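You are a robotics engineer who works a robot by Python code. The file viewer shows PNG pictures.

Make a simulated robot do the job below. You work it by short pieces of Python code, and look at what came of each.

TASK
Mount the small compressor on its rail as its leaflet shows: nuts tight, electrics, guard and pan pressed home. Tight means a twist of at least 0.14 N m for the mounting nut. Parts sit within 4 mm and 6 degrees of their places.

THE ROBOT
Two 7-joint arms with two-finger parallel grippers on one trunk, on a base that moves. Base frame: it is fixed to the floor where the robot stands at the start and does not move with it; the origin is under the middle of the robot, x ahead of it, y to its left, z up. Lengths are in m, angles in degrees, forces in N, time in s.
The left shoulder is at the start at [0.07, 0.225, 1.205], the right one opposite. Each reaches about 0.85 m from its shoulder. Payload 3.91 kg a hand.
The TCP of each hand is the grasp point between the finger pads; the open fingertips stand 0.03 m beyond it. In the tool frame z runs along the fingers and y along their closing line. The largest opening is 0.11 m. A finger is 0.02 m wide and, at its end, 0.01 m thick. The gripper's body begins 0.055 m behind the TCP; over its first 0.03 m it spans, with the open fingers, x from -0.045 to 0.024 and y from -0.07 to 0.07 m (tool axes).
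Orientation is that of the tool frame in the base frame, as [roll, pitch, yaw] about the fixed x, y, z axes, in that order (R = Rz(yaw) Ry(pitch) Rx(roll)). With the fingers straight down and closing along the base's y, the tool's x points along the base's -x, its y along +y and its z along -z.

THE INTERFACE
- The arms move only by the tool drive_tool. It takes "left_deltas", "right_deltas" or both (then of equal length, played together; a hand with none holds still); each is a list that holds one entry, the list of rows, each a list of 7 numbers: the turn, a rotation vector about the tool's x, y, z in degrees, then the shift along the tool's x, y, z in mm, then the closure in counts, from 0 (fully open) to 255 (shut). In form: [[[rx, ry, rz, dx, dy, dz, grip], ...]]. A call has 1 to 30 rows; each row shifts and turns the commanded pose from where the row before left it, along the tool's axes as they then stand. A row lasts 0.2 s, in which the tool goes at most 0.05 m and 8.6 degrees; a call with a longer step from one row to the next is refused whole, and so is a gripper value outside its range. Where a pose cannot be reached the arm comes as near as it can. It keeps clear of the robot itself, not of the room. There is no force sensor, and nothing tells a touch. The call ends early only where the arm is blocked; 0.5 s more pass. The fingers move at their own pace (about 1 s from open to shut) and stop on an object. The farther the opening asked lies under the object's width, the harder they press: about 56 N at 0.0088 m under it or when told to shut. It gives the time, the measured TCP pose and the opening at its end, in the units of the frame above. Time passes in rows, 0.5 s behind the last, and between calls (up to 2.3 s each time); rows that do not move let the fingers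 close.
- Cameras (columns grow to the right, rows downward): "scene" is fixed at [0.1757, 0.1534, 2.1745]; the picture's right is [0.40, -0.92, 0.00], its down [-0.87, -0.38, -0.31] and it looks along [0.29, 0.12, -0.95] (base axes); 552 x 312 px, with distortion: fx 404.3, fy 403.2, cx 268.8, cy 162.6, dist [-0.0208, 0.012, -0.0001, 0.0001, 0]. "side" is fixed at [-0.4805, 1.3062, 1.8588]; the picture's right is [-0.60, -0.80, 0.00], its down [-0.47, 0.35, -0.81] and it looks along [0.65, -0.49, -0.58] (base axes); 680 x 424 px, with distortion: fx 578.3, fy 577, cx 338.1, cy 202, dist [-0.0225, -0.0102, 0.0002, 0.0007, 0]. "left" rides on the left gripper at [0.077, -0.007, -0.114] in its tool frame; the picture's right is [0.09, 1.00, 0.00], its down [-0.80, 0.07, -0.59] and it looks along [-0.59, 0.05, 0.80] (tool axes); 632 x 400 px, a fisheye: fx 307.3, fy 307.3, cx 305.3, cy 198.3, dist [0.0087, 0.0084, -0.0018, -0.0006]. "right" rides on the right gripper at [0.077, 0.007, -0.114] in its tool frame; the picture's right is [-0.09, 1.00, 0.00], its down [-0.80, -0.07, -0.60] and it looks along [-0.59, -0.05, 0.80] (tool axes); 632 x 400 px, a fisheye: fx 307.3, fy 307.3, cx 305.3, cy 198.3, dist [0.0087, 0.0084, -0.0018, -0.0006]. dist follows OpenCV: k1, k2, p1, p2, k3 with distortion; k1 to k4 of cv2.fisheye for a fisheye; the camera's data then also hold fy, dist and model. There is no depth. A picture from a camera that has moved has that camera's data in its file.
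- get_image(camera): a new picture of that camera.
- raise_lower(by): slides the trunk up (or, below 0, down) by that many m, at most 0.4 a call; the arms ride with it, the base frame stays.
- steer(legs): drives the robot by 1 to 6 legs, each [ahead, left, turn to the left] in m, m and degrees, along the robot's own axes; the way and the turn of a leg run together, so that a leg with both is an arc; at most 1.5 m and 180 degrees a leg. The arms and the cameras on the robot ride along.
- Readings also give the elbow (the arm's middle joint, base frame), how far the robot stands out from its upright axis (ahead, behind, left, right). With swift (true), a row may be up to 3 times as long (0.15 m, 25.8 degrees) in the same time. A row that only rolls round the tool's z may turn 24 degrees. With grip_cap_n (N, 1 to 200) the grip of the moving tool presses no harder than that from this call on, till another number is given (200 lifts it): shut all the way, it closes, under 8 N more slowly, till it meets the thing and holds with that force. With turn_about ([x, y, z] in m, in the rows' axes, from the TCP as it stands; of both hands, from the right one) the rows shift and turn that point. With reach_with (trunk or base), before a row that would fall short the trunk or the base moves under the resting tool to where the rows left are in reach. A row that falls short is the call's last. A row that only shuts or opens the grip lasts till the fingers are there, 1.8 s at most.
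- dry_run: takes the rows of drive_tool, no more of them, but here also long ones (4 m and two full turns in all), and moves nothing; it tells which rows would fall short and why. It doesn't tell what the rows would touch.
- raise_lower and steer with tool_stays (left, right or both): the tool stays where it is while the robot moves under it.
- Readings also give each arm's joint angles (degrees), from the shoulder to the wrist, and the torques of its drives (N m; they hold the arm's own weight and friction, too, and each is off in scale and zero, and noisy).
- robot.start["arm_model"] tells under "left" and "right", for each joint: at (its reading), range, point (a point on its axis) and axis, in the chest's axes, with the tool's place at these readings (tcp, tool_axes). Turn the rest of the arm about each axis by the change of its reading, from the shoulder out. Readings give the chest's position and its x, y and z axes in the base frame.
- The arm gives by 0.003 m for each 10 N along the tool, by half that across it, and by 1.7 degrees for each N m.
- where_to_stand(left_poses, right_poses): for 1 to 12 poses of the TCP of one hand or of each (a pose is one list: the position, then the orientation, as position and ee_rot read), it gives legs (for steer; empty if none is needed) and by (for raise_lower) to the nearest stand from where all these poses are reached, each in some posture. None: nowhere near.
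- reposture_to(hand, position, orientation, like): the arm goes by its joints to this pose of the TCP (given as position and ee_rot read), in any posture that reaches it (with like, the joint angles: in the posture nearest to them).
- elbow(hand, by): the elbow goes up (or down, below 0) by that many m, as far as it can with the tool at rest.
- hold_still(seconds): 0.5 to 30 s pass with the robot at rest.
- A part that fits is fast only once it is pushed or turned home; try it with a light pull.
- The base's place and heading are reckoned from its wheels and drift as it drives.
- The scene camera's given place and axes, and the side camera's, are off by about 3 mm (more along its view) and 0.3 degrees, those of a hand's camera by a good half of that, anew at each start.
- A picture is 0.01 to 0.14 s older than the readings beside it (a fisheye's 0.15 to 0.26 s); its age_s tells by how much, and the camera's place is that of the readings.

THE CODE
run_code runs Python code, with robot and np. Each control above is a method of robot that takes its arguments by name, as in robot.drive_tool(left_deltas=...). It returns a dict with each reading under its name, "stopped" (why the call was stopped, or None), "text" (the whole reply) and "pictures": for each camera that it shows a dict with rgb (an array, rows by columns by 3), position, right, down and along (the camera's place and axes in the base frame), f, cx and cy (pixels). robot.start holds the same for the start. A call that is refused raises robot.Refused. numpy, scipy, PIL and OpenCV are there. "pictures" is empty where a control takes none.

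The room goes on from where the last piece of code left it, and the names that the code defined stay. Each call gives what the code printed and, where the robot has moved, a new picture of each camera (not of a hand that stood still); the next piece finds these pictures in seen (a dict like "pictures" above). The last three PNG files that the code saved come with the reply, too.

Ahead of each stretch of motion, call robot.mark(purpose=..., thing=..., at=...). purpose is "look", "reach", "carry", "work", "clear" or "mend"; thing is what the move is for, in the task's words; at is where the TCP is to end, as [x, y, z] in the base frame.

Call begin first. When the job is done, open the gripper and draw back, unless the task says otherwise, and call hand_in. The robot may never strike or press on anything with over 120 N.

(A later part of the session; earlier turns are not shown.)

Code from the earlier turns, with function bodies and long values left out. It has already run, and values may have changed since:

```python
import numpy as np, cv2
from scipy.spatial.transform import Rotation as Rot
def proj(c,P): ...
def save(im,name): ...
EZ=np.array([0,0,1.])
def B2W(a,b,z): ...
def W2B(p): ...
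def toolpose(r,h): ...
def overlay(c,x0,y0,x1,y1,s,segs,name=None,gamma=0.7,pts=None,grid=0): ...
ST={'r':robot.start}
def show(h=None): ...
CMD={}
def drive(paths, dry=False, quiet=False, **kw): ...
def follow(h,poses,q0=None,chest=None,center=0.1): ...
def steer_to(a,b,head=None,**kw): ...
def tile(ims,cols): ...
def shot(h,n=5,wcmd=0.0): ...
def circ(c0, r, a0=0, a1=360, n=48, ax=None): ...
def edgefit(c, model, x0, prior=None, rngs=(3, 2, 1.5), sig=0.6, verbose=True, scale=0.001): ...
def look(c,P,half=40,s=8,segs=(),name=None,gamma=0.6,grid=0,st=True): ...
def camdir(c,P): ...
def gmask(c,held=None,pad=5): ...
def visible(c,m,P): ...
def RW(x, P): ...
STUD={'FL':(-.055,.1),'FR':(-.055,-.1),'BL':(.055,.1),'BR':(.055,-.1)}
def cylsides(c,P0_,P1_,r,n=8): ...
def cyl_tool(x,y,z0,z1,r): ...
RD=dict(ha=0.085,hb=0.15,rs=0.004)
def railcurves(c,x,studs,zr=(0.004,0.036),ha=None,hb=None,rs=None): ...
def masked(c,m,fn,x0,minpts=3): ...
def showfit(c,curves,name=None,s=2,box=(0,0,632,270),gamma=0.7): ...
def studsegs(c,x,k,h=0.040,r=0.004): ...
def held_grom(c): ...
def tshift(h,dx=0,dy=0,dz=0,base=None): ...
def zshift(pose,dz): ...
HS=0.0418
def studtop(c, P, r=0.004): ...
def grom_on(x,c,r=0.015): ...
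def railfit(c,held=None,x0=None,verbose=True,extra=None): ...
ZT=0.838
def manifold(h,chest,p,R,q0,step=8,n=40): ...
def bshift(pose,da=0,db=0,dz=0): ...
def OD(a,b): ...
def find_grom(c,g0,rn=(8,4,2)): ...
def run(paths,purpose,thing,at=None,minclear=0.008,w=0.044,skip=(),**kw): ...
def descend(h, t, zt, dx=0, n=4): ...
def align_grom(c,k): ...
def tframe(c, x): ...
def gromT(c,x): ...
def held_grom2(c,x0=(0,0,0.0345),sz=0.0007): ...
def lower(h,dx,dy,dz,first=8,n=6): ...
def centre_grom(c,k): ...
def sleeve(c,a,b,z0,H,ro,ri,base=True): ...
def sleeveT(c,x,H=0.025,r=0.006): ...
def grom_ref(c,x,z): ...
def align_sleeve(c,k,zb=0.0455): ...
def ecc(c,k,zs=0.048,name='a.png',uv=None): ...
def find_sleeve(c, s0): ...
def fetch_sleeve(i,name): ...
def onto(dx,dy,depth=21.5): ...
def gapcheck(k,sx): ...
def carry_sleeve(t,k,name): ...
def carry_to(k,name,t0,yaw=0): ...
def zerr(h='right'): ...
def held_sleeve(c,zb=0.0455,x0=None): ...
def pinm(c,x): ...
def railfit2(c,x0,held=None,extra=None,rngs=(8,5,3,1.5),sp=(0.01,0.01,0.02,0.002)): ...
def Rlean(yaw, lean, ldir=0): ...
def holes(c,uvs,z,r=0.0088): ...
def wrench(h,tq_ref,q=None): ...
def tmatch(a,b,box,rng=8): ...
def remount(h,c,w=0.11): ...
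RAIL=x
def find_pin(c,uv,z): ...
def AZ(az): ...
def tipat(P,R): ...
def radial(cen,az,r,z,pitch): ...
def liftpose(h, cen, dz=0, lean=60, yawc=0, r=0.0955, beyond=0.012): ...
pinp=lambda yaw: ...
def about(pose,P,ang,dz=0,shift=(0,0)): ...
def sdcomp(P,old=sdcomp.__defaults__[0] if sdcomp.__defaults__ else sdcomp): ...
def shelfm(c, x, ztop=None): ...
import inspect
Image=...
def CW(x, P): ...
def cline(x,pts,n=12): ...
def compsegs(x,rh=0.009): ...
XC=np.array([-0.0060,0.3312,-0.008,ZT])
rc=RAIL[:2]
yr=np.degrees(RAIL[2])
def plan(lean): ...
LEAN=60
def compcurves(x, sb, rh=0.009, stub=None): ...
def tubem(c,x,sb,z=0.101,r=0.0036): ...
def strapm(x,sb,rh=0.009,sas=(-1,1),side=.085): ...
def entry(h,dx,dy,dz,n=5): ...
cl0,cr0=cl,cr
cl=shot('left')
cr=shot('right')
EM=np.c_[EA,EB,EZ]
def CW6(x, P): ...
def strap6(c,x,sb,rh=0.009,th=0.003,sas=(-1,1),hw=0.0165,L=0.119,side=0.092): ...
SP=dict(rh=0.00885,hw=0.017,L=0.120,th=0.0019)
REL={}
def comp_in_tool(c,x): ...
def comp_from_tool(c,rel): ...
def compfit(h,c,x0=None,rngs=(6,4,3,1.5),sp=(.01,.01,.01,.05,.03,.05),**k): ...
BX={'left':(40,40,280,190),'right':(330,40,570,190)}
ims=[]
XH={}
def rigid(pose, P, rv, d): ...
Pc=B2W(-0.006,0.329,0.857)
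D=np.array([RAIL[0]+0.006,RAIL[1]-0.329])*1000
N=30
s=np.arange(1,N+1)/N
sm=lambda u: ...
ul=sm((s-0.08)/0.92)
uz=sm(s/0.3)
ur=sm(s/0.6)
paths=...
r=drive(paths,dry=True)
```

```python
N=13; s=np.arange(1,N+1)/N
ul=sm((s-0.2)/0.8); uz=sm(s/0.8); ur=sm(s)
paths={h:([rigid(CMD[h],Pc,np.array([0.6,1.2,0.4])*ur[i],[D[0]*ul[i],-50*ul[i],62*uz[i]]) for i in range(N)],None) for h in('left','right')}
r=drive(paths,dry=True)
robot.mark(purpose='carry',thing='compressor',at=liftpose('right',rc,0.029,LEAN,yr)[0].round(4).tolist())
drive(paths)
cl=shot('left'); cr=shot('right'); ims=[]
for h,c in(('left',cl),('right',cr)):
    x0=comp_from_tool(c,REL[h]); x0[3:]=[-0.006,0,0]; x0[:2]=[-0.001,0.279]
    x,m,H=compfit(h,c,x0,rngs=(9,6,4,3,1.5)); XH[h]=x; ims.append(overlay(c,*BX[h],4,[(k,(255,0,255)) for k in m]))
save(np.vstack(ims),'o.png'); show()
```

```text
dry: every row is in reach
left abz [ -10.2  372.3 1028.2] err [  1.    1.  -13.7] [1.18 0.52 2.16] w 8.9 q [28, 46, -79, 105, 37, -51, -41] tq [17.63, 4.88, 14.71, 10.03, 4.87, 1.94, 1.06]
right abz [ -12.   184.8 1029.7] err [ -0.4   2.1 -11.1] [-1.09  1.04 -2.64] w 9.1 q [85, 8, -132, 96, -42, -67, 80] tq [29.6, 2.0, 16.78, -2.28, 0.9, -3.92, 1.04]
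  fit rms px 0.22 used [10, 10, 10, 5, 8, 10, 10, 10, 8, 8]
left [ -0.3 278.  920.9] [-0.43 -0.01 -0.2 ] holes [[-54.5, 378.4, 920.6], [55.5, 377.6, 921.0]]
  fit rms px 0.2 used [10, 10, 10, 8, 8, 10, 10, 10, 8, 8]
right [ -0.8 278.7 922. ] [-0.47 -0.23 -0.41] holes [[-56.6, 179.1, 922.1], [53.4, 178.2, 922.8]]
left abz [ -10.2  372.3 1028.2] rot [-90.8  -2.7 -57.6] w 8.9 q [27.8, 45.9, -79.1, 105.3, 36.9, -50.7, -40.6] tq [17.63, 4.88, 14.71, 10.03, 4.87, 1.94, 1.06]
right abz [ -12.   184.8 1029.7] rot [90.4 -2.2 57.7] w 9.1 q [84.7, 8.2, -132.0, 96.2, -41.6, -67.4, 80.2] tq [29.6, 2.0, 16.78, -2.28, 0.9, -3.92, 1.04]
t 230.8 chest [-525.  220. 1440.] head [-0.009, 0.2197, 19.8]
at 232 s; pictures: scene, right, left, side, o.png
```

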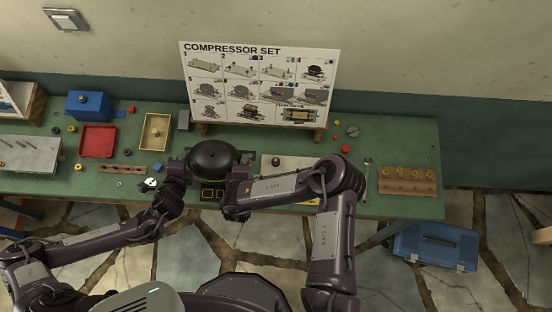

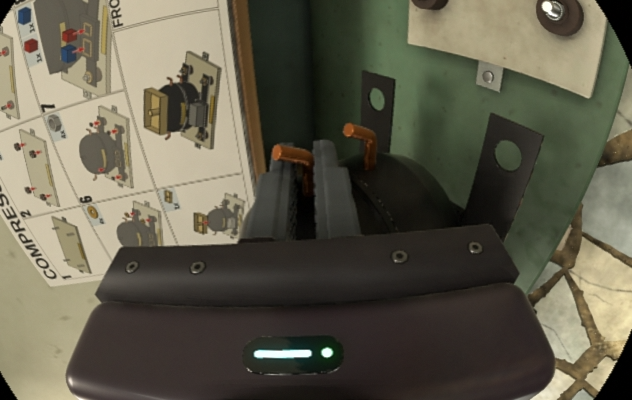

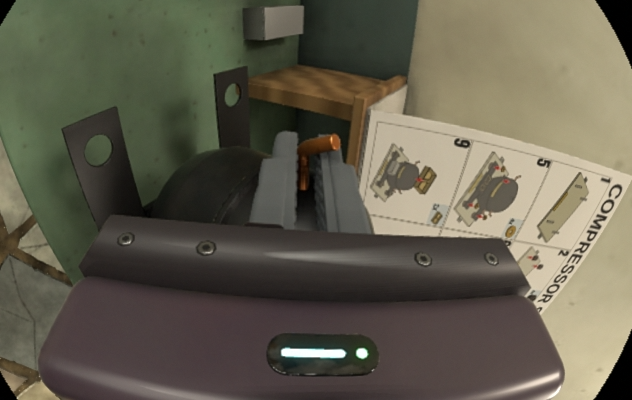

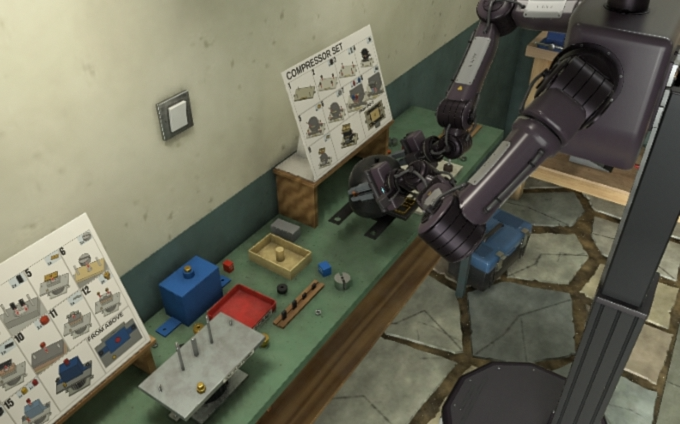

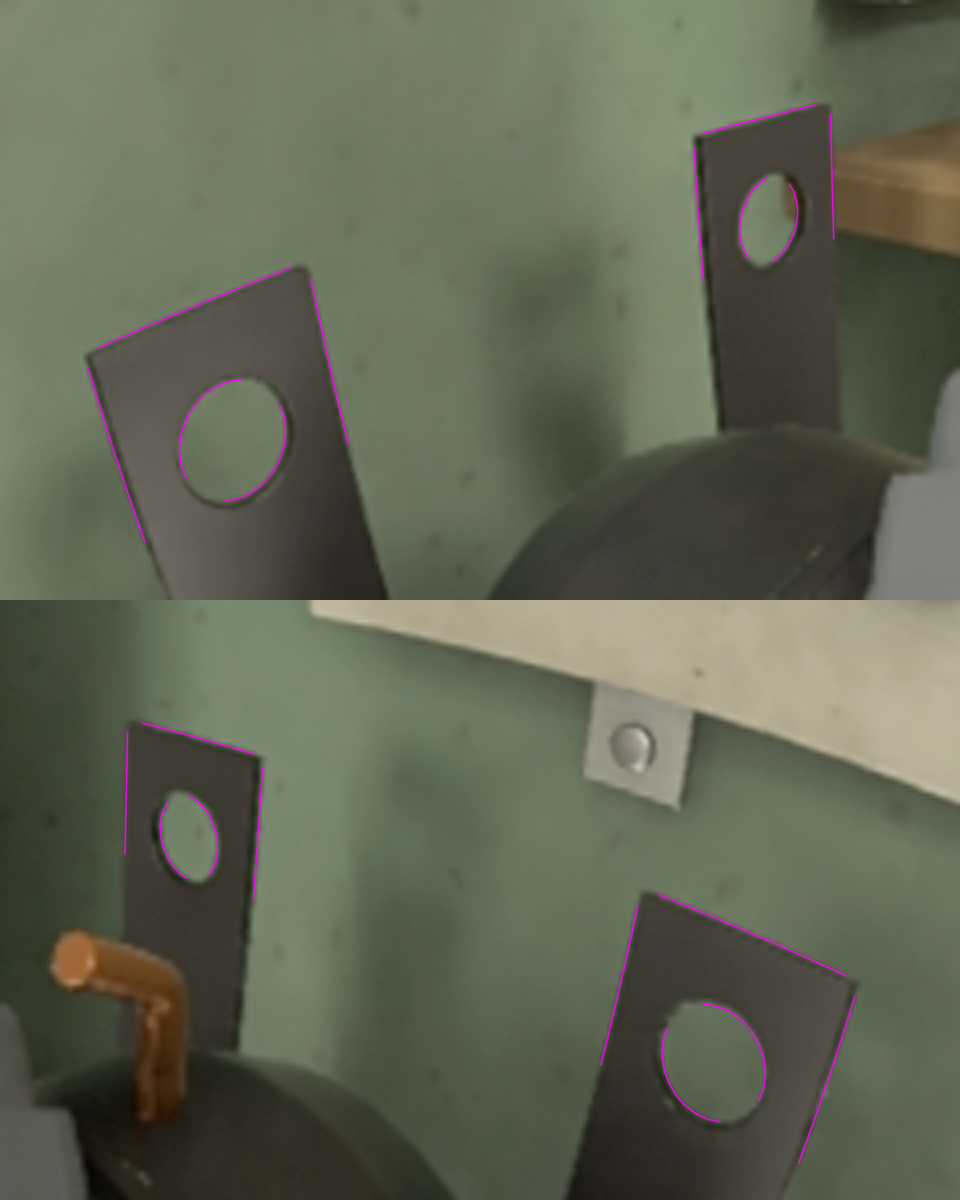

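```python
def ride(da,db,dhead=0):
    # steer by bench-axes amounts; the commanded poses ride along
    x0,y0,h0=ST['r']['robot x, y, heading']; old=dict(CMD); p=W2B(np.array([x0,y0,0]))
    r=steer_to(p[0]+da,p[1]+db,h0+dhead); x1,y1,h1=r['robot x, y, heading']; Rz=Rot.from_euler('z',h1-h0,degrees=True).as_matrix()
    for h in old: CMD[h]=(np.array([x1,y1,0])+Rz@(old[h][0]-[x0,y0,0]),Rz@old[h][1])
    return r
r=ride(-0.0005,-0.2855); show()
for h in CMD: print(h,((W2B(toolpose(r,h)[0])-W2B(CMD[h][0]))*1000).round(1))
cl=shot('left'); cr=shot('right'); ims=[]
for h,c in(('left',cl),('right',cr)):
    x0=comp_from_tool(c,REL[h]); x0[3:]=[-0.008,0,0]; x0[:2]=[-0.001,-0.007]
    x,m,H=compfit(h,c,x0,rngs=(9,6,4,3,1.5)); XH[h]=x; REL[h]=comp_in_tool(c,x)
    sg=sum([studsegs(c,RAIL,k,h=HS) for k in(('FL','BL') if h=='left' else('FR','BR'))],[])
    ims.append(overlay(c,*BX[h],4,[(k,(255,0,255)) for k in m]+[(k,(0,255,255)) for k in sg]))
save(np.vstack(ims),'o.png')
```

```text
left abz [  -9.4   87.6 1029.7] rot [-90.6  -2.8 -57.5] w 8.8 q [27.8, 45.9, -79.0, 105.3, 36.7, -50.7, -40.5] tq [17.28, 4.6, 14.48, 10.49, 4.73, 1.91, 1.02]
right abz [ -11.8  -99.7 1028.6] rot [90.4 -2.3 57.7] w 9.0 q [84.6, 8.3, -131.8, 96.1, -41.8, -67.4, 80.2] tq [29.89, 1.65, 15.8, -1.88, 1.04, -4.06, 1.02]
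t 244.3 chest [-527.  -66. 1442.] head [0.0911, -0.0452, 19.9]
left [ -2.   -1.5 -12.2]
right [ -4.5  -0.2 -12.2]
  fit rms px 0.22 used [10, 10, 8, 8, 8, 10, 10, 10, 8, 1]
left [  1.1  -6.4 916.1] [-0.23  0.16 -0.65] holes [[-53.5, 93.8, 915.8], [56.5, 93.4, 917.0]]
  fit rms px 0.29 used [10, 10, 10, 8, 8, 10, 10, 10, 8, 8]
right [  4.1  -5.3 918.9] [-0.51  0.41 -2.84] holes [[-51.7, -104.8, 915.4], [58.2, -105.8, 920.9]]
at 245 s; pictures: scene, right, left, side, o.png
```

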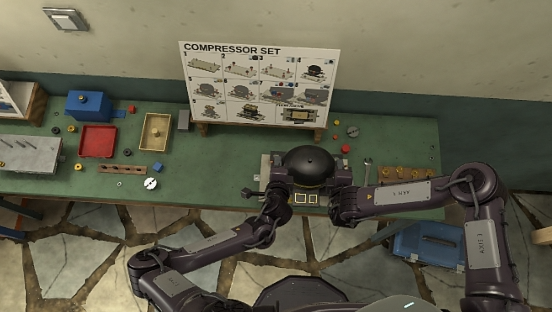

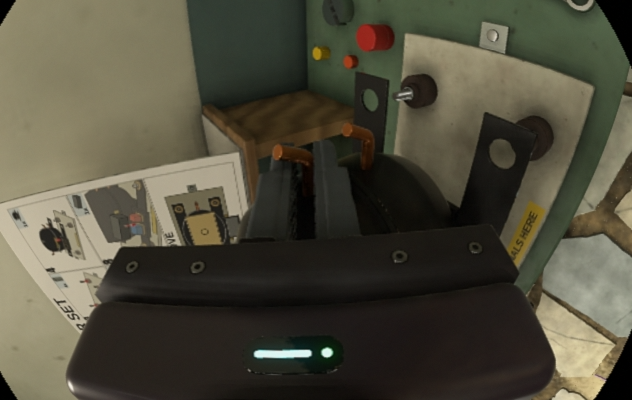

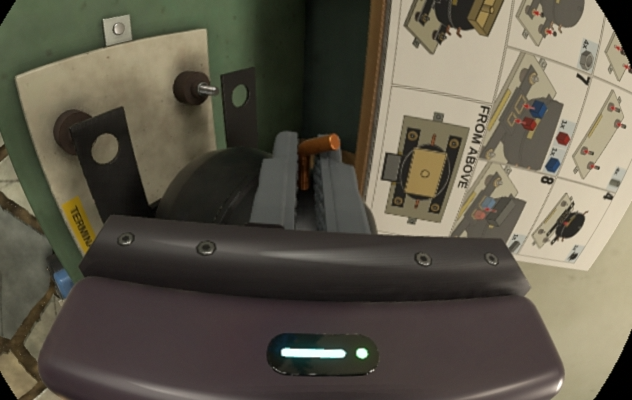

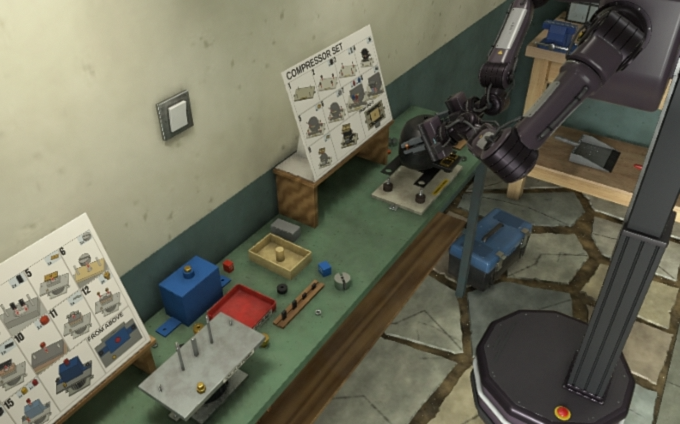

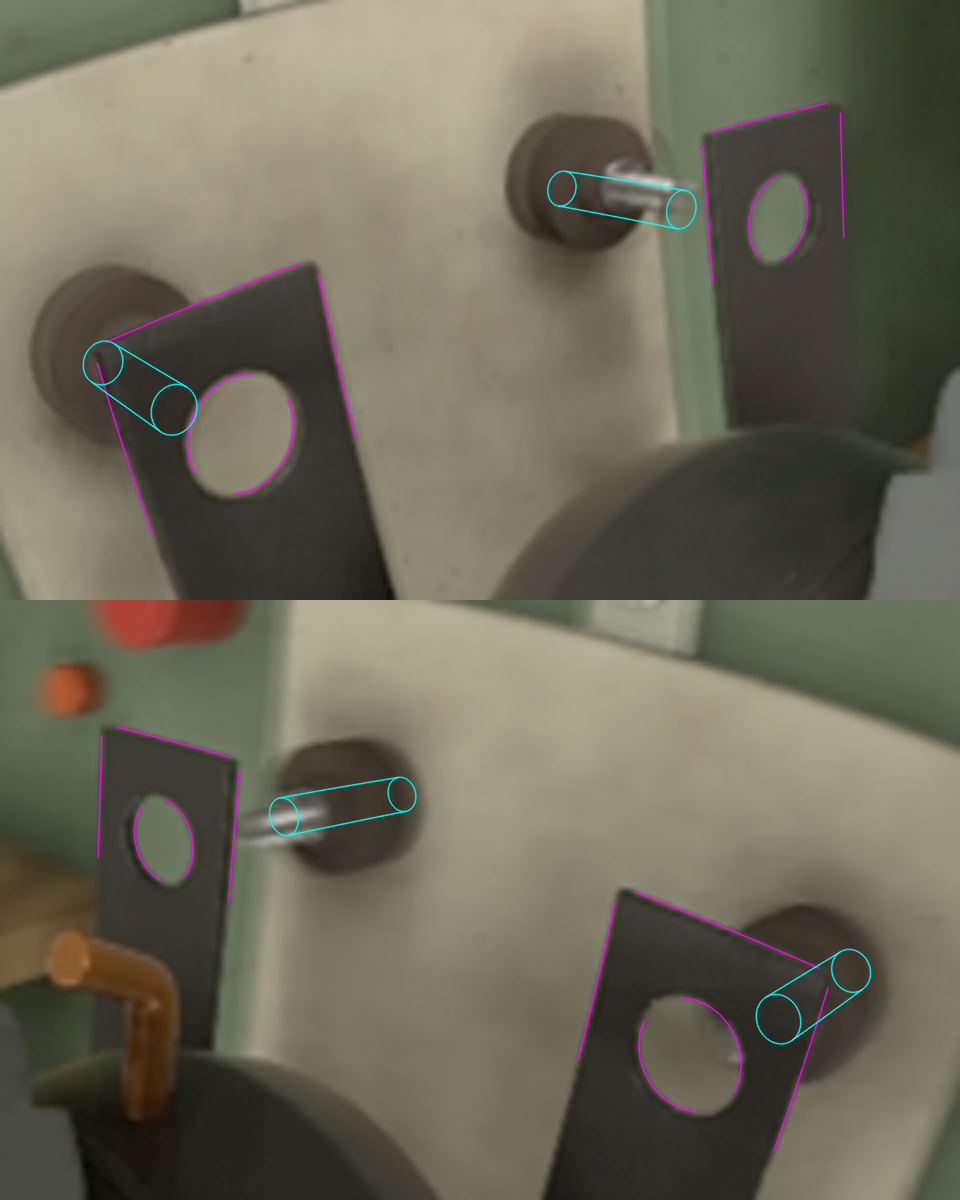

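```python
cl=shot('left'); cr=shot('right'); ims=[]
print(cl['p1'],cl['p2'],cr['p1'],cr['p2'])
for h,c in(('left',cl),('right',cr)):
    x0=comp_from_tool(c,REL[h]); x0[3:]=[-0.008,0,0]
    x,m,H=compfit(h,c,x0,rngs=(6,4,3,1.5)); XH[h]=x; REL[h]=comp_in_tool(c,x)
    sg=sum([studsegs(c,RAIL,k,h=HS) for k in(('FL','BL') if h=='left' else('FR','BR'))],[])
    ims.append(overlay(c,*((0,0,300,200) if h=='left' else (320,0,620,200)),4,[(k,(255,0,255)) for k in m]+[(k,(0,255,255)) for k in sg+railcurves(c,RAIL,[])]))
save(np.vstack(ims),'o.png')
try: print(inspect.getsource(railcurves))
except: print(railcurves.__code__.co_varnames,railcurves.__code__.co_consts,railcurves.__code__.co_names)
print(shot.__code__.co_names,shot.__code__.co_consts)
```

```text
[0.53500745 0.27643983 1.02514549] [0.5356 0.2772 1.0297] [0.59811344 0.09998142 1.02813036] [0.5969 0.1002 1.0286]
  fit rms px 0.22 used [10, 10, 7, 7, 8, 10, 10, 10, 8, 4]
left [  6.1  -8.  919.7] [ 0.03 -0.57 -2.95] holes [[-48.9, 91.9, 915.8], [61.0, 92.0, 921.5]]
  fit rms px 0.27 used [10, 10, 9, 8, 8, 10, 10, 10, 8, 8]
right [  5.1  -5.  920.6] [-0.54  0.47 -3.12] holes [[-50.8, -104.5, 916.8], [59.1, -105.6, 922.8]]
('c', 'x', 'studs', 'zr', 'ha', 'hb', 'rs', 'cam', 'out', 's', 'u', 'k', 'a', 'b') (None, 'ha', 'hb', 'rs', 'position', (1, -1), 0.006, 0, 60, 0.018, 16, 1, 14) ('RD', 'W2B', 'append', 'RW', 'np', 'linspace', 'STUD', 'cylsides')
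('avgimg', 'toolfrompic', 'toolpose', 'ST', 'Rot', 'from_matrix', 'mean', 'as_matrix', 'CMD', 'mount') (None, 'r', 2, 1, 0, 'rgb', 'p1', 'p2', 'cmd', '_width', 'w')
at 248 s; pictures: o.png
```

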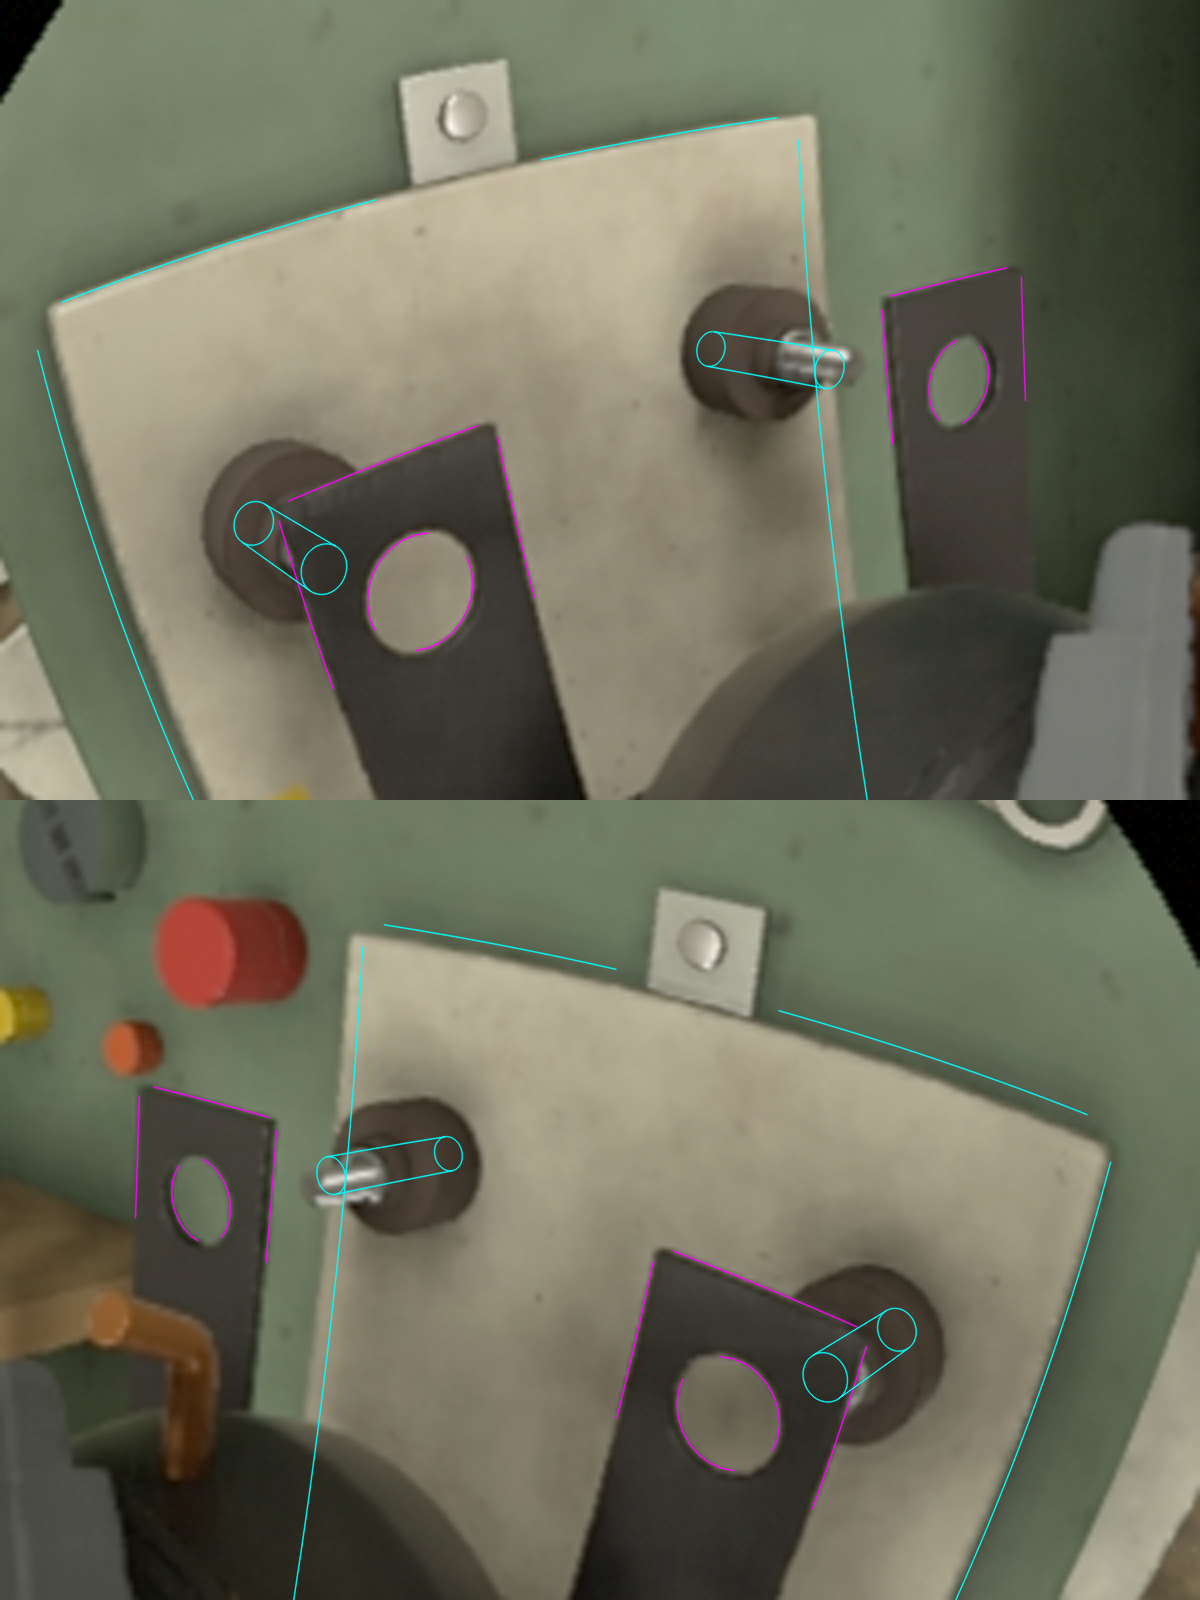

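```python
print(RD)
PR=B2W(RAIL[0],RAIL[1],RAIL[3])
def T6(x,P,P0=None):
    P0=PR if P0 is None else P0
    Rm=Rot.from_rotvec(EM@x[3:6]).as_matrix(); return P0+(np.atleast_2d(P)-P0)@Rm.T+EM@x[:3]
def camfix(c,x,P0=None):
    # the camera moved so that the thing lies at its nominal place
    P0=PR if P0 is None else P0
    Rm=Rot.from_rotvec(EM@x[3:6]).as_matrix(); d=dict(c); d['position']=P0+Rm.T@(c['position']-P0-EM@x[:3])
    for k in('right','down','along'): d[k]=Rm.T@np.asarray(c[k])
    d['tool']=(P0+Rm.T@(c['tool'][0]-P0-EM@x[:3]),Rm.T@c['tool'][1]); return d
def compmask(c,x):
    ex=[CW6(x,[[sa*.055+e*.020,sb*.123,0] for e in(-1,1) for sb in(-1,0,1)]+[[sa*.055+e*.020,t,0] for e in(-1,1) for t in np.linspace(-.12,.12,9)]) for sa in(-1,1)]
    t=np.linspace(0,2*np.pi,24); ex.append(CW6(x,np.vstack([np.c_[.068*np.cos(t),.086*np.sin(t),0*t+z] for z in(.015,.06,.12)])))
    return ex
def railfix(h,c,xc,x0=None,rngs=(8,5,3,1.5),sp=(.01,.01,.01,.02,.02,.02),gro=True):
    m=gmask(c,None)
    for X in compmask(c,xc):
        uv=proj(c,X); uv=uv[np.isfinite(uv).all(1)]; cv2.fillConvexPoly(m,cv2.convexHull(np.clip(uv,-2000,2000).astype(np.int32)),1)
    C=railcurves(c,RAIL,[]); x0=np.zeros(6) if x0 is None else x0
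    mod=masked(c,m,lambda x:[T6(x,k) for k in C],x0)
    x=edgefit(c,mod,x0,prior=lambda x:x/np.array(sp),rngs=rngs); print(' rail',(x[:3]*1000).round(1),np.degrees(x[3:]).round(2)); return x,mod(x)
print([k for k in cl if k!='rgb'])
RF={}; ims=[]
for h,c,x0 in(('left',cl,[.004,0,0,0,0,0]),('right',cr,[.003,.004,0,0,0,0])):
    xr,m=railfix(h,c,XH[h],np.array(x0)); RF[h]=xr; d=camfix(c,xr)
    x,mc,H=compfit(h,d,comp_from_tool(d,REL[h]),rngs=(3,1.5))
    ks=('FL','BL') if h=='left' else('FR','BR')
    print('  hole - stud',[(((H[i]-W2B(RW(RAIL,[*STUD[k],HS])[0]))*1000).round(1).tolist()) for i,k in enumerate(ks)])
    sg=sum([studsegs(d,RAIL,k,h=HS) for k in ks],[])+[circ(RW(RAIL,[*STUD[k],z])[0],0.014) for k in ks for z in(0,.017)]
    ims.append(overlay(d,*((0,0,300,200) if h=='left' else (320,0,620,200)),4,[(k,(255,0,255)) for k in mc]+[(k,(0,255,255)) for k in sg+railcurves(d,RAIL,[])]))
save(np.vstack(ims),'o.png')
```

```text
{'ha': 0.085, 'hb': 0.15, 'rs': 0.004}
['position', 'right', 'down', 'along', 'f', 'cx', 'cy', 'fy', 'dist', 'model', 'age_s', 'tool', 'hand', 'p1', 'p2', 'cmd', 'w']
  fit rms px 0.26 used [22, 16, 16, 26]
 rail [ 2.8 -0.   3.1] [-0.41 -0.36 -0.15]
  fit rms px 0.22 used [10, 10, 7, 7, 8, 10, 10, 10, 8, 4]
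left [  3.8  -8.5 916.7] [ 0.18 -0.27 -2.61] holes [[-51.5, 91.3, 913.7], [58.4, 91.7, 918.7]]
  hole - stud [[4.1, -1.7, 21.9], [4.0, -0.6, 26.9]]
  fit rms px 0.22 used [21, 30, 16, 16]
 rail [1.9 3.5 1.5] [ 0.09 -1.91 -0.49]
  fit rms px 0.26 used [10, 10, 9, 8, 8, 10, 10, 10, 8, 8]
right [  5.5  -8.4 918.8] [-0.07  0.37 -1.24] holes [[-49.6, -108.3, 917.0], [60.4, -108.4, 919.4]]
  hole - stud [[7.2, -1.3, 25.3], [7.2, -0.7, 27.6]]
at 248 s; pictures: o.png
```

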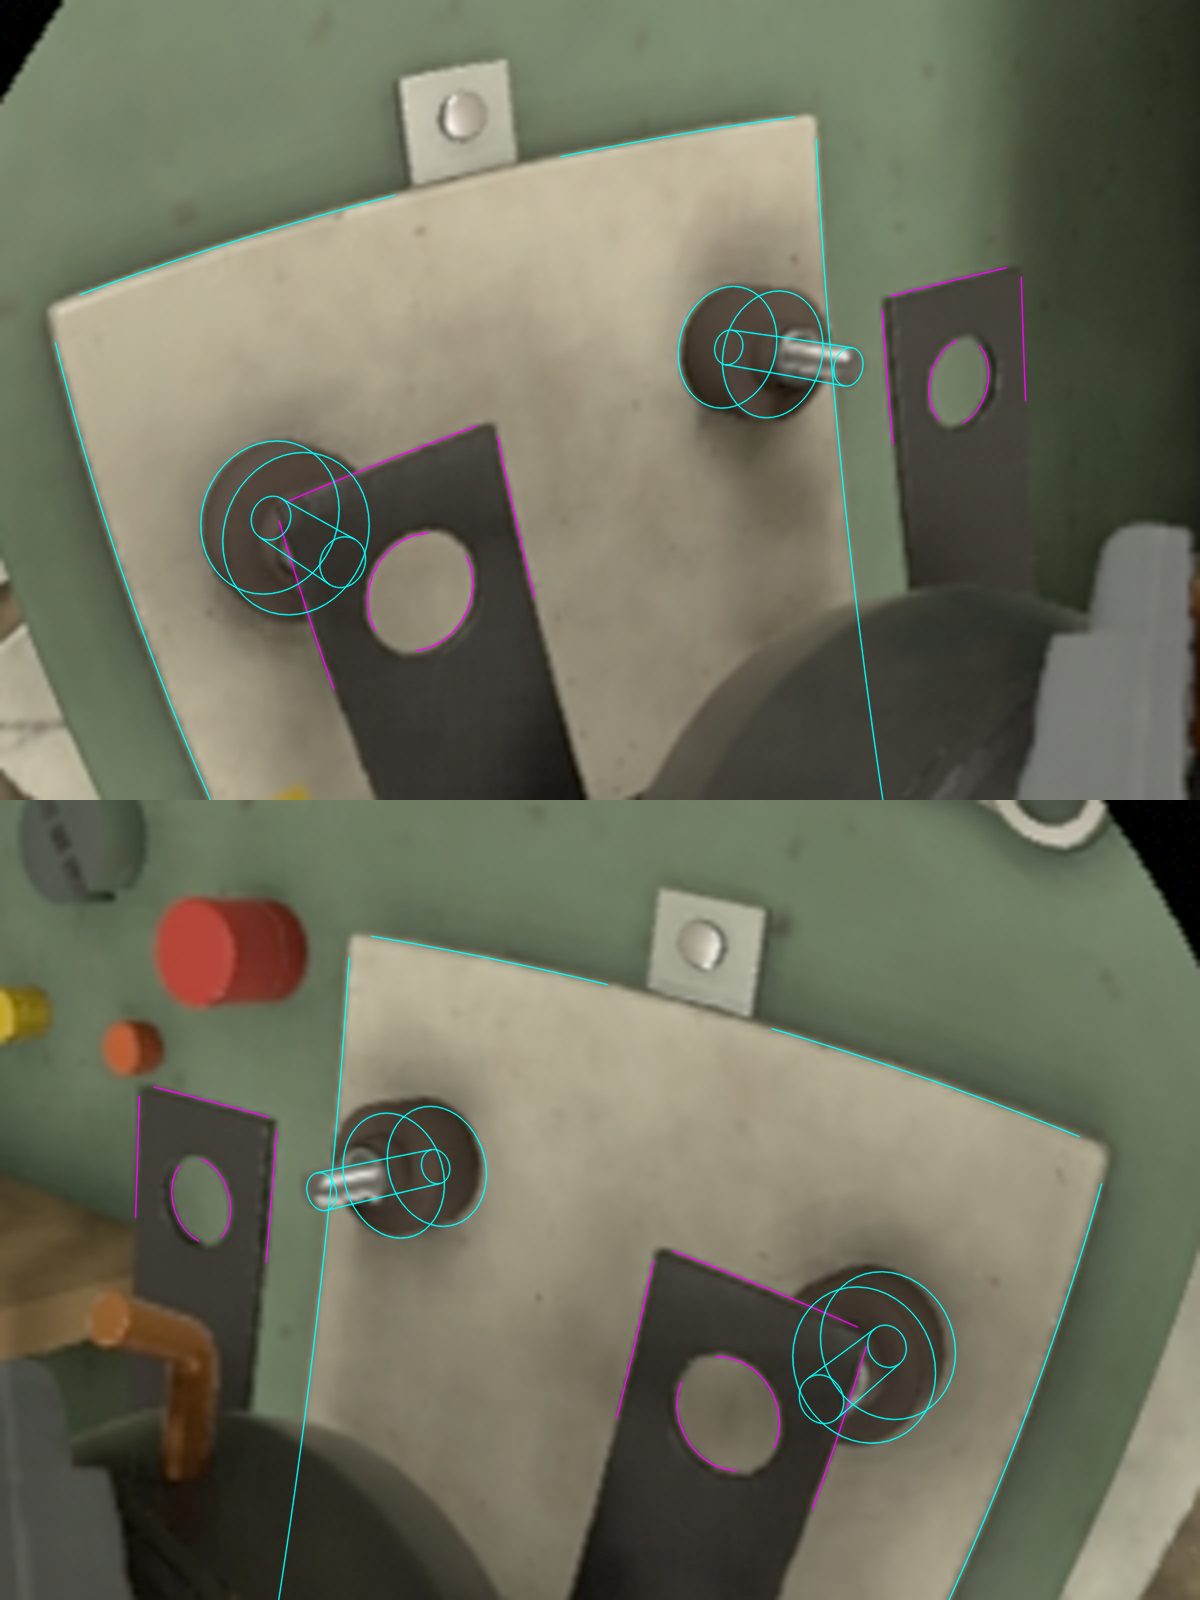

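```python
def gromm(c,k,r=0.0145,dxy=(0,0),zt=.017):
    P0=RW(RAIL,[STUD[k][0]+dxy[0],STUD[k][1]+dxy[1],0])[0]; d=camdir(c,P0)
    return [circ(P0,r,d-70,d+70,10),circ(P0+EZ*zt,r,d+110,d+150,4),circ(P0+EZ*zt,r,d+210,d+250,4)]+cylsides(c,P0+EZ*0.001,P0+EZ*(zt-0.001),r,5)
def railfix(h,c,xc,x0=None,rngs=(8,5,3,1.5),sp=(.01,.01,.003,.004,.0012,.0012),studs=True,rg=0.0145):
    m=gmask(c,None)
    for X in compmask(c,xc):
        uv=proj(c,X); uv=uv[np.isfinite(uv).all(1)]; cv2.fillConvexPoly(m,cv2.convexHull(np.clip(uv,-2000,2000).astype(np.int32)),1)
    ks=('FL','BL') if h=='left' else('FR','BR')
    C=railcurves(c,RAIL,[])+sum([gromm(c,k,rg) for k in ks],[])
    x0=np.zeros(6) if x0 is None else x0
    mod=masked(c,m,lambda x:[T6(x,k) for k in C],x0)
    x=edgefit(c,mod,x0,prior=lambda x:x/np.array(sp),rngs=rngs); print(' rail',(x[:3]*1000).round(1),np.degrees(x[3:]).round(2)); return x,mod(x)
def relfit(cams,s=4,rngs=(6,4,3,1.5),pitch=None):
    ims=[]; out={}
    for h,c in cams.items():
        x0=comp_from_tool(c,REL[h])
        x,mc,H=compfit(h,c,x0,rngs=rngs,sp=(.01,.01,.01,.05,.004,.05)); REL[h]=comp_in_tool(c,x)
        xr,m=railfix(h,c,x,RF[h]*[1,1,1,1,0,0],rngs=rngs); RF[h]=xr; d=camfix(c,xr); x=comp_from_tool(d,REL[h]); sb=1 if h=='left' else -1
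        H=np.array([W2B(p) for p in CW6(x,[[-.055,sb*.1,0],[.055,sb*.1,0]])]); ks=('FL','BL') if h=='left' else('FR','BR')
        for i,k in enumerate(ks): out[k]=(H[i]-W2B(RW(RAIL,[*STUD[k],HS])[0]))*1000
        print('  hole - stud top',[(k,out[k].round(1).tolist()) for k in ks])
        sg=sum([studsegs(d,RAIL,k,h=HS) for k in ks],[])
        ims.append(np.hstack([look(d,RW(RAIL,[*STUD[k],.03])[0],42,7,[]) for k in ks]+[overlay(c,*((0,0,300,200) if h=='left' else (320,0,620,200)),3,[(k,(255,0,255)) for k in mc]+[(k,(0,255,255)) for k in m]+[(T6(xr,k),(255,255,0)) for k in sg])[:588]]))
    save(tile(ims,1),'o.png'); return out
try: E=relfit({'left':cl,'right':cr})
except Exception as e:
    import traceback; traceback.print_exc()
```

```text
fit rms px 0.21 used [10, 10, 7, 7, 8, 10, 10, 10, 8, 4]
left [  6.2  -8.1 919.6] [ 0.04 -0.59 -3.  ] holes [[-48.8, 91.8, 915.7], [61.0, 92.0, 921.5]]
  fit rms px 0.44 used [22, 16, 16, 26, 10, 5, 5, 10, 4, 4, 4, 5]
 rail [2.3 0.2 5.4] [-0.26  0.73 -0.2 ]
  hole - stud top [('FL', [3.4, -1.7, 18.4]), ('BL', [3.1, -0.6, 25.5])]
  fit rms px 0.26 used [10, 10, 9, 8, 8, 10, 10, 10, 8, 8]
right [  5.1  -5.  920.6] [-0.54  0.49 -3.14] holes [[-50.8, -104.5, 916.7], [59.1, -105.5, 922.8]]
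  fit rms px 0.53 used [20, 30, 16, 16, 5, 0, 0, 10, 2, 4, 1, 5]
 rail [1.3 3.1 5.1] [ 0.17  0.03 -0.44]
  hole - stud top [('FR', [5.5, -0.7, 20.1]), ('BR', [5.3, -0.3, 26.2])]
at 248 s; pictures: none, as the robot has not moved
```

```python
save(np.array(Image.open('o.png'))[:,:,:3],'o2.png')
```

```text
at 248 s; pictures: none, as the robot has not moved
```

```python
import os
im=Image.open('o.png'); print(im.size,os.getcwd(),os.path.getsize('o.png'))
im.resize((im.size[0]*2//3,im.size[1]*2//3),Image.LANCZOS).save('o3.png')
```

```text
(2080, 1184) /workdir/runs/start0 1597211
at 248 s; pictures: o3.png
```

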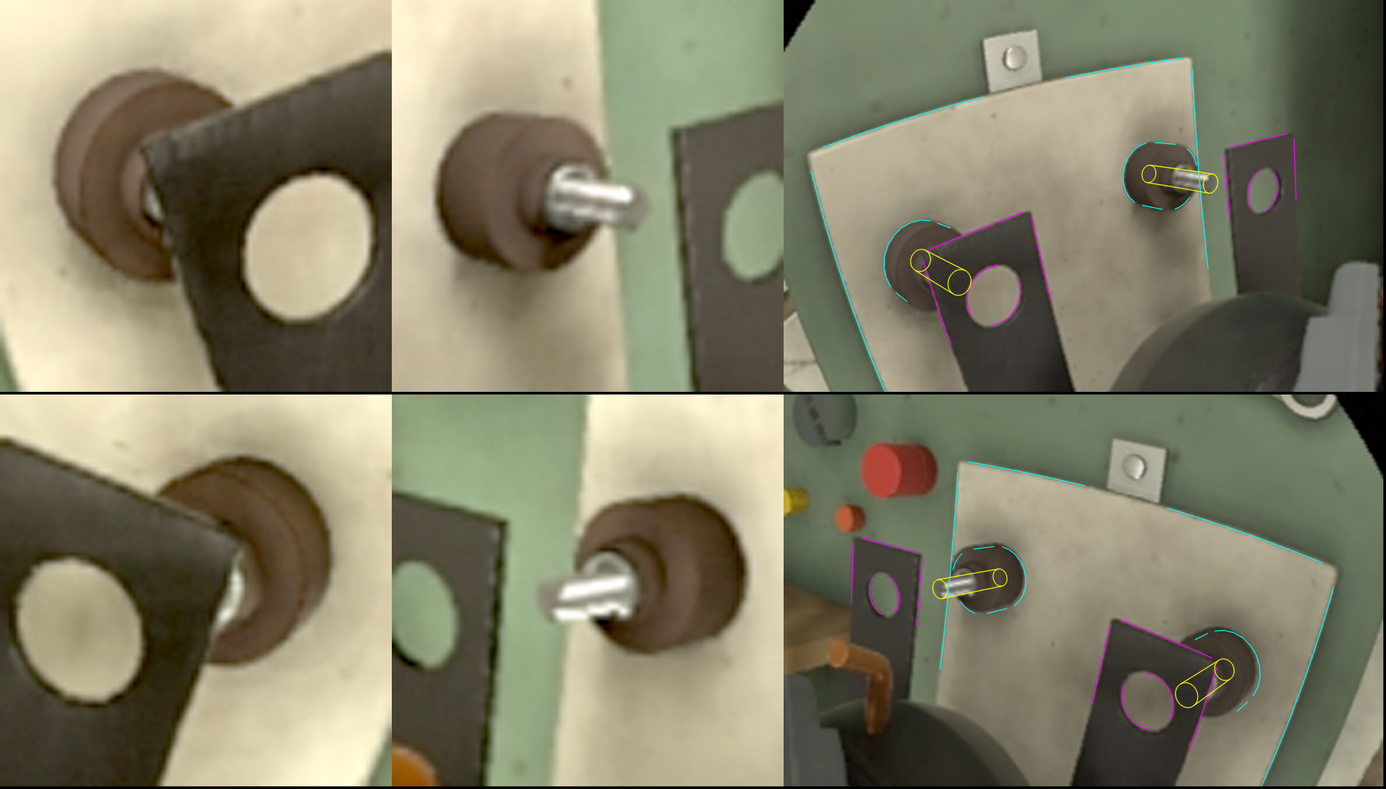

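```python
def relfit(cams,s=4,rngs=(6,4,3,1.5),zl=.03):
    ims=[]; out={}
    for h,c in cams.items():
        x0=comp_from_tool(c,REL[h])
        x,mc,H=compfit(h,c,x0,rngs=rngs,sp=(.01,.01,.01,.05,.004,.05)); REL[h]=comp_in_tool(c,x); XH[h]=x
        xr,m=railfix(h,c,x,RF[h]*[1,1,1,1,0,0],rngs=rngs); RF[h]=xr; d=camfix(c,xr); x=comp_from_tool(d,REL[h]); sb=1 if h=='left' else -1
        H=np.array([W2B(p) for p in CW6(x,[[-.055,sb*.1,0],[.055,sb*.1,0]])]); ks=('FL','BL') if h=='left' else('FR','BR')
        for i,k in enumerate(ks): out[k]=(H[i]-W2B(RW(RAIL,[*STUD[k],HS])[0]))*1000
        print('  hole - stud top',[(k,out[k].round(1).tolist()) for k in ks])
        sg=sum([studsegs(d,RAIL,k,h=HS) for k in ks],[])
        ims.append(np.hstack([look(d,RW(RAIL,[*STUD[k],zl])[0],34,6,[])[:400] for k in ks]+[overlay(c,*((0,0,300,200) if h=='left' else (320,0,620,200)),2,[(k,(255,0,255)) for k in mc]+[(k,(0,255,255)) for k in m]+[(T6(xr,k),(255,255,0)) for k in sg])[:400]]))
    save(tile(ims,1),'o.png'); return out
def compmove(rv,d,n=8,first=0.6,P=None):
    P=B2W(*np.mean([XH[h][:3] for h in XH],0)) if P is None else P
    s=np.arange(1,n+1)/n; ul=sm(s/first); uz=sm(s)
    return {h:([rigid(CMD[h],P,np.array(rv)*ul[i],[d[0]*ul[i],d[1]*ul[i],d[2]*uz[i]]) for i in range(n)],None) for h in('left','right')}
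paths=compmove([0.3,3.1,-0.6],[-4.4,0.8,-17],n=9); drive(paths,dry=True); drive(paths)
cl=shot('left'); cr=shot('right'); E=relfit({'left':cl,'right':cr})
```

```text
dry: every row is in reach
left abz [  -8.9   87.1 1013. ] err [ -4.8  -2.2 -12.9] [1.46 1.09 3.05] w 8.4 q [27, 45, -77, 103, 30, -52, -38] tq [18.74, 2.93, 15.11, 11.47, 4.81, 2.11, 0.53]
right abz [  -9.3  -99.6 1009.4] err [ -3.1  -0.4 -14.5] [-1.08  1.24 -3.26] w 8.4 q [83, 8, -132, 93, -40, -64, 78] tq [27.7, 0.61, 14.23, -1.61, 0.33, -3.38, 0.34]
  fit rms px 0.26 used [9, 10, 9, 7, 8, 10, 10, 10, 8, 8]
left [  3.2  -6.3 902.6] [-0.28  0.34 -1.42] holes [[-51.3, 94.0, 901.9], [58.7, 93.4, 904.6]]
  fit rms px 0.35 used [7, 16, 16, 23, 7, 5, 10, 3, 5, 5]
 rail [1.  1.  1.7] [-0.11  0.14 -0.24]
  hole - stud top [('FL', [2.8, -0.3, 8.5]), ('BL', [2.8, 0.3, 11.4])]
  fit rms px 0.33 used [9, 10, 10, 7, 8, 10, 10, 10, 7, 8]
right [  3.8  -4.8 901.7] [-0.65  0.79 -1.42] holes [[-52.3, -104.2, 899.0], [57.7, -105.5, 901.7]]
  fit rms px 0.56 used [7, 25, 16, 16, 4, 0, 10, 3, 1, 5]
 rail [1.5 1.6 1.5] [ 0.29  0.03 -0.24]
  hole - stud top [('FR', [3.5, 1.3, 6.2]), ('BR', [3.4, 1.1, 8.9])]
at 252 s; pictures: scene, right, left, side, o.png
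```

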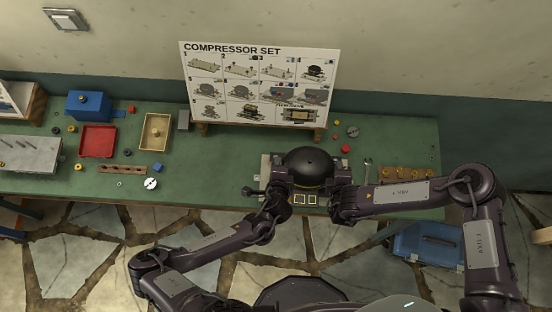

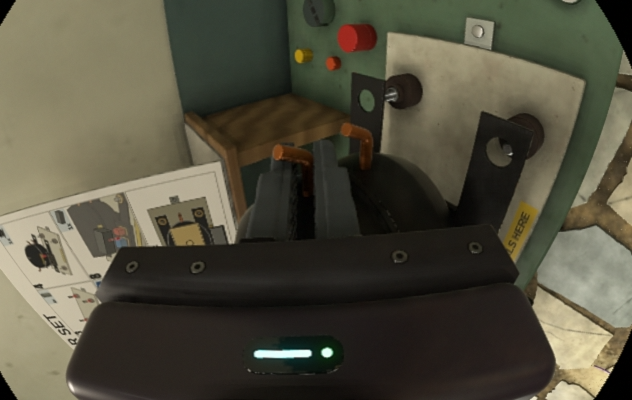

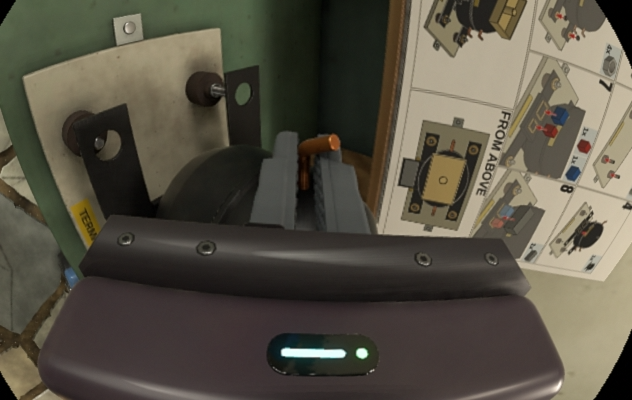

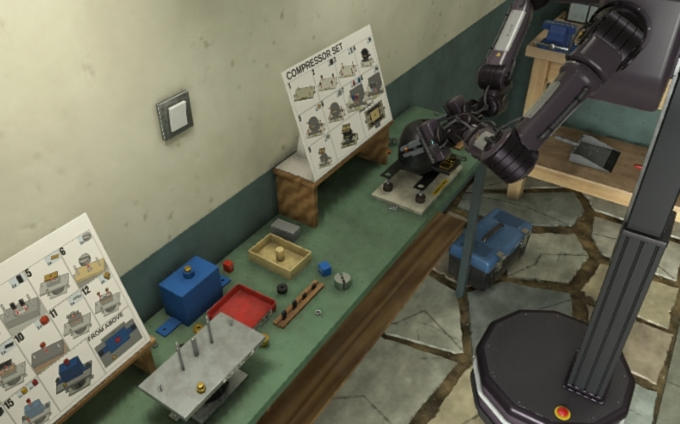

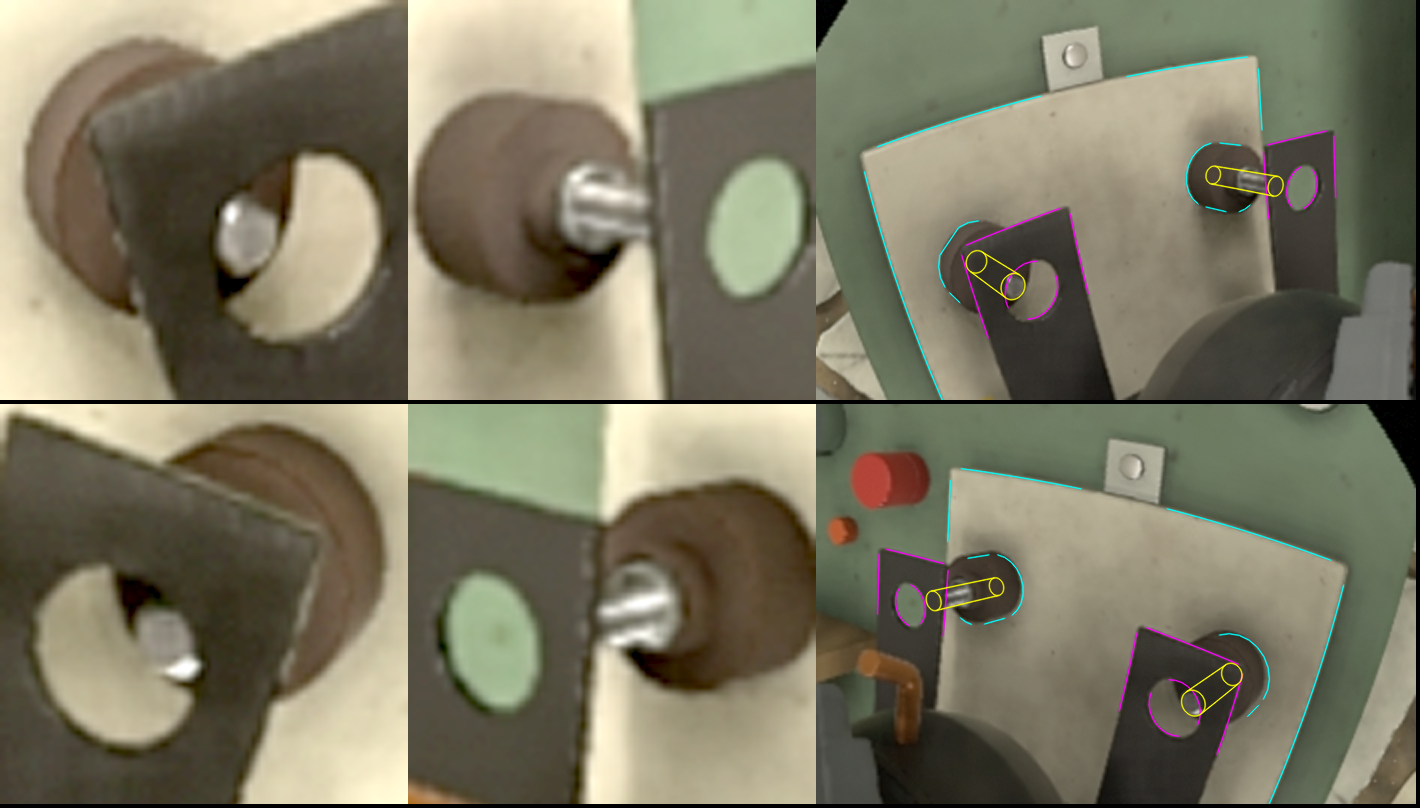

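```python
paths=compmove([-0.5,0,-0.15],[-3.0,-0.5,-22],n=11,first=0.3); drive(paths,dry=True); drive(paths)
cl=shot('left'); cr=shot('right'); E=relfit({'left':cl,'right':cr})
```

```text
dry: every row is in reach
left abz [-11.   87.5 991.4] err [ -4.1  -2.5 -11.6] [1.37 1.44 3.29] w 8.4 q [26, 44, -78, 100, 32, -49, -38] tq [18.59, 4.48, 14.92, 11.15, 4.89, 1.87, 0.47]
right abz [-13.2 -99.9 987.5] err [ -3.7  -1.3 -15.2] [-1.28  1.09 -3.12] w 8.4 q [81, 6, -134, 90, -37, -64, 78] tq [27.79, 1.23, 13.73, -2.27, 0.13, -3.69, 0.39]
  fit rms px 0.48 used [8, 7, 8, 8, 8, 8, 10, 10, 4, 8]
left [  1.8  -6.3 881. ] [-0.35  0.37 -1.88] holes [[-52.6, 94.1, 879.8], [57.4, 93.4, 883.4]]
  fit rms px 0.35 used [6, 16, 16, 20, 3, 10, 5]
 rail [2.1 1.1 3.3] [-0.5   0.06 -0.3 ]
  hole - stud top [('FL', [0.4, -0.5, -14.5]), ('BL', [0.3, 0.0, -10.7])]
  fit rms px 0.52 used [6, 7, 8, 8, 8, 8, 9, 9, 5, 8]
right [  0.4  -4.4 881.3] [-0.66  0.59 -1.29] holes [[-55.7, -103.8, 879.0], [54.3, -105.1, 881.5]]
  fit rms px 0.43 used [7, 22, 16, 16, 2, 8, 2]
 rail [0.9 1.9 2.6] [ 0.17  0.01 -0.08]
  hole - stud top [('FR', [0.3, 1.4, -15.1]), ('BR', [0.3, 0.9, -12.6])]
at 255 s; pictures: scene, right, left, side, o.png
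```

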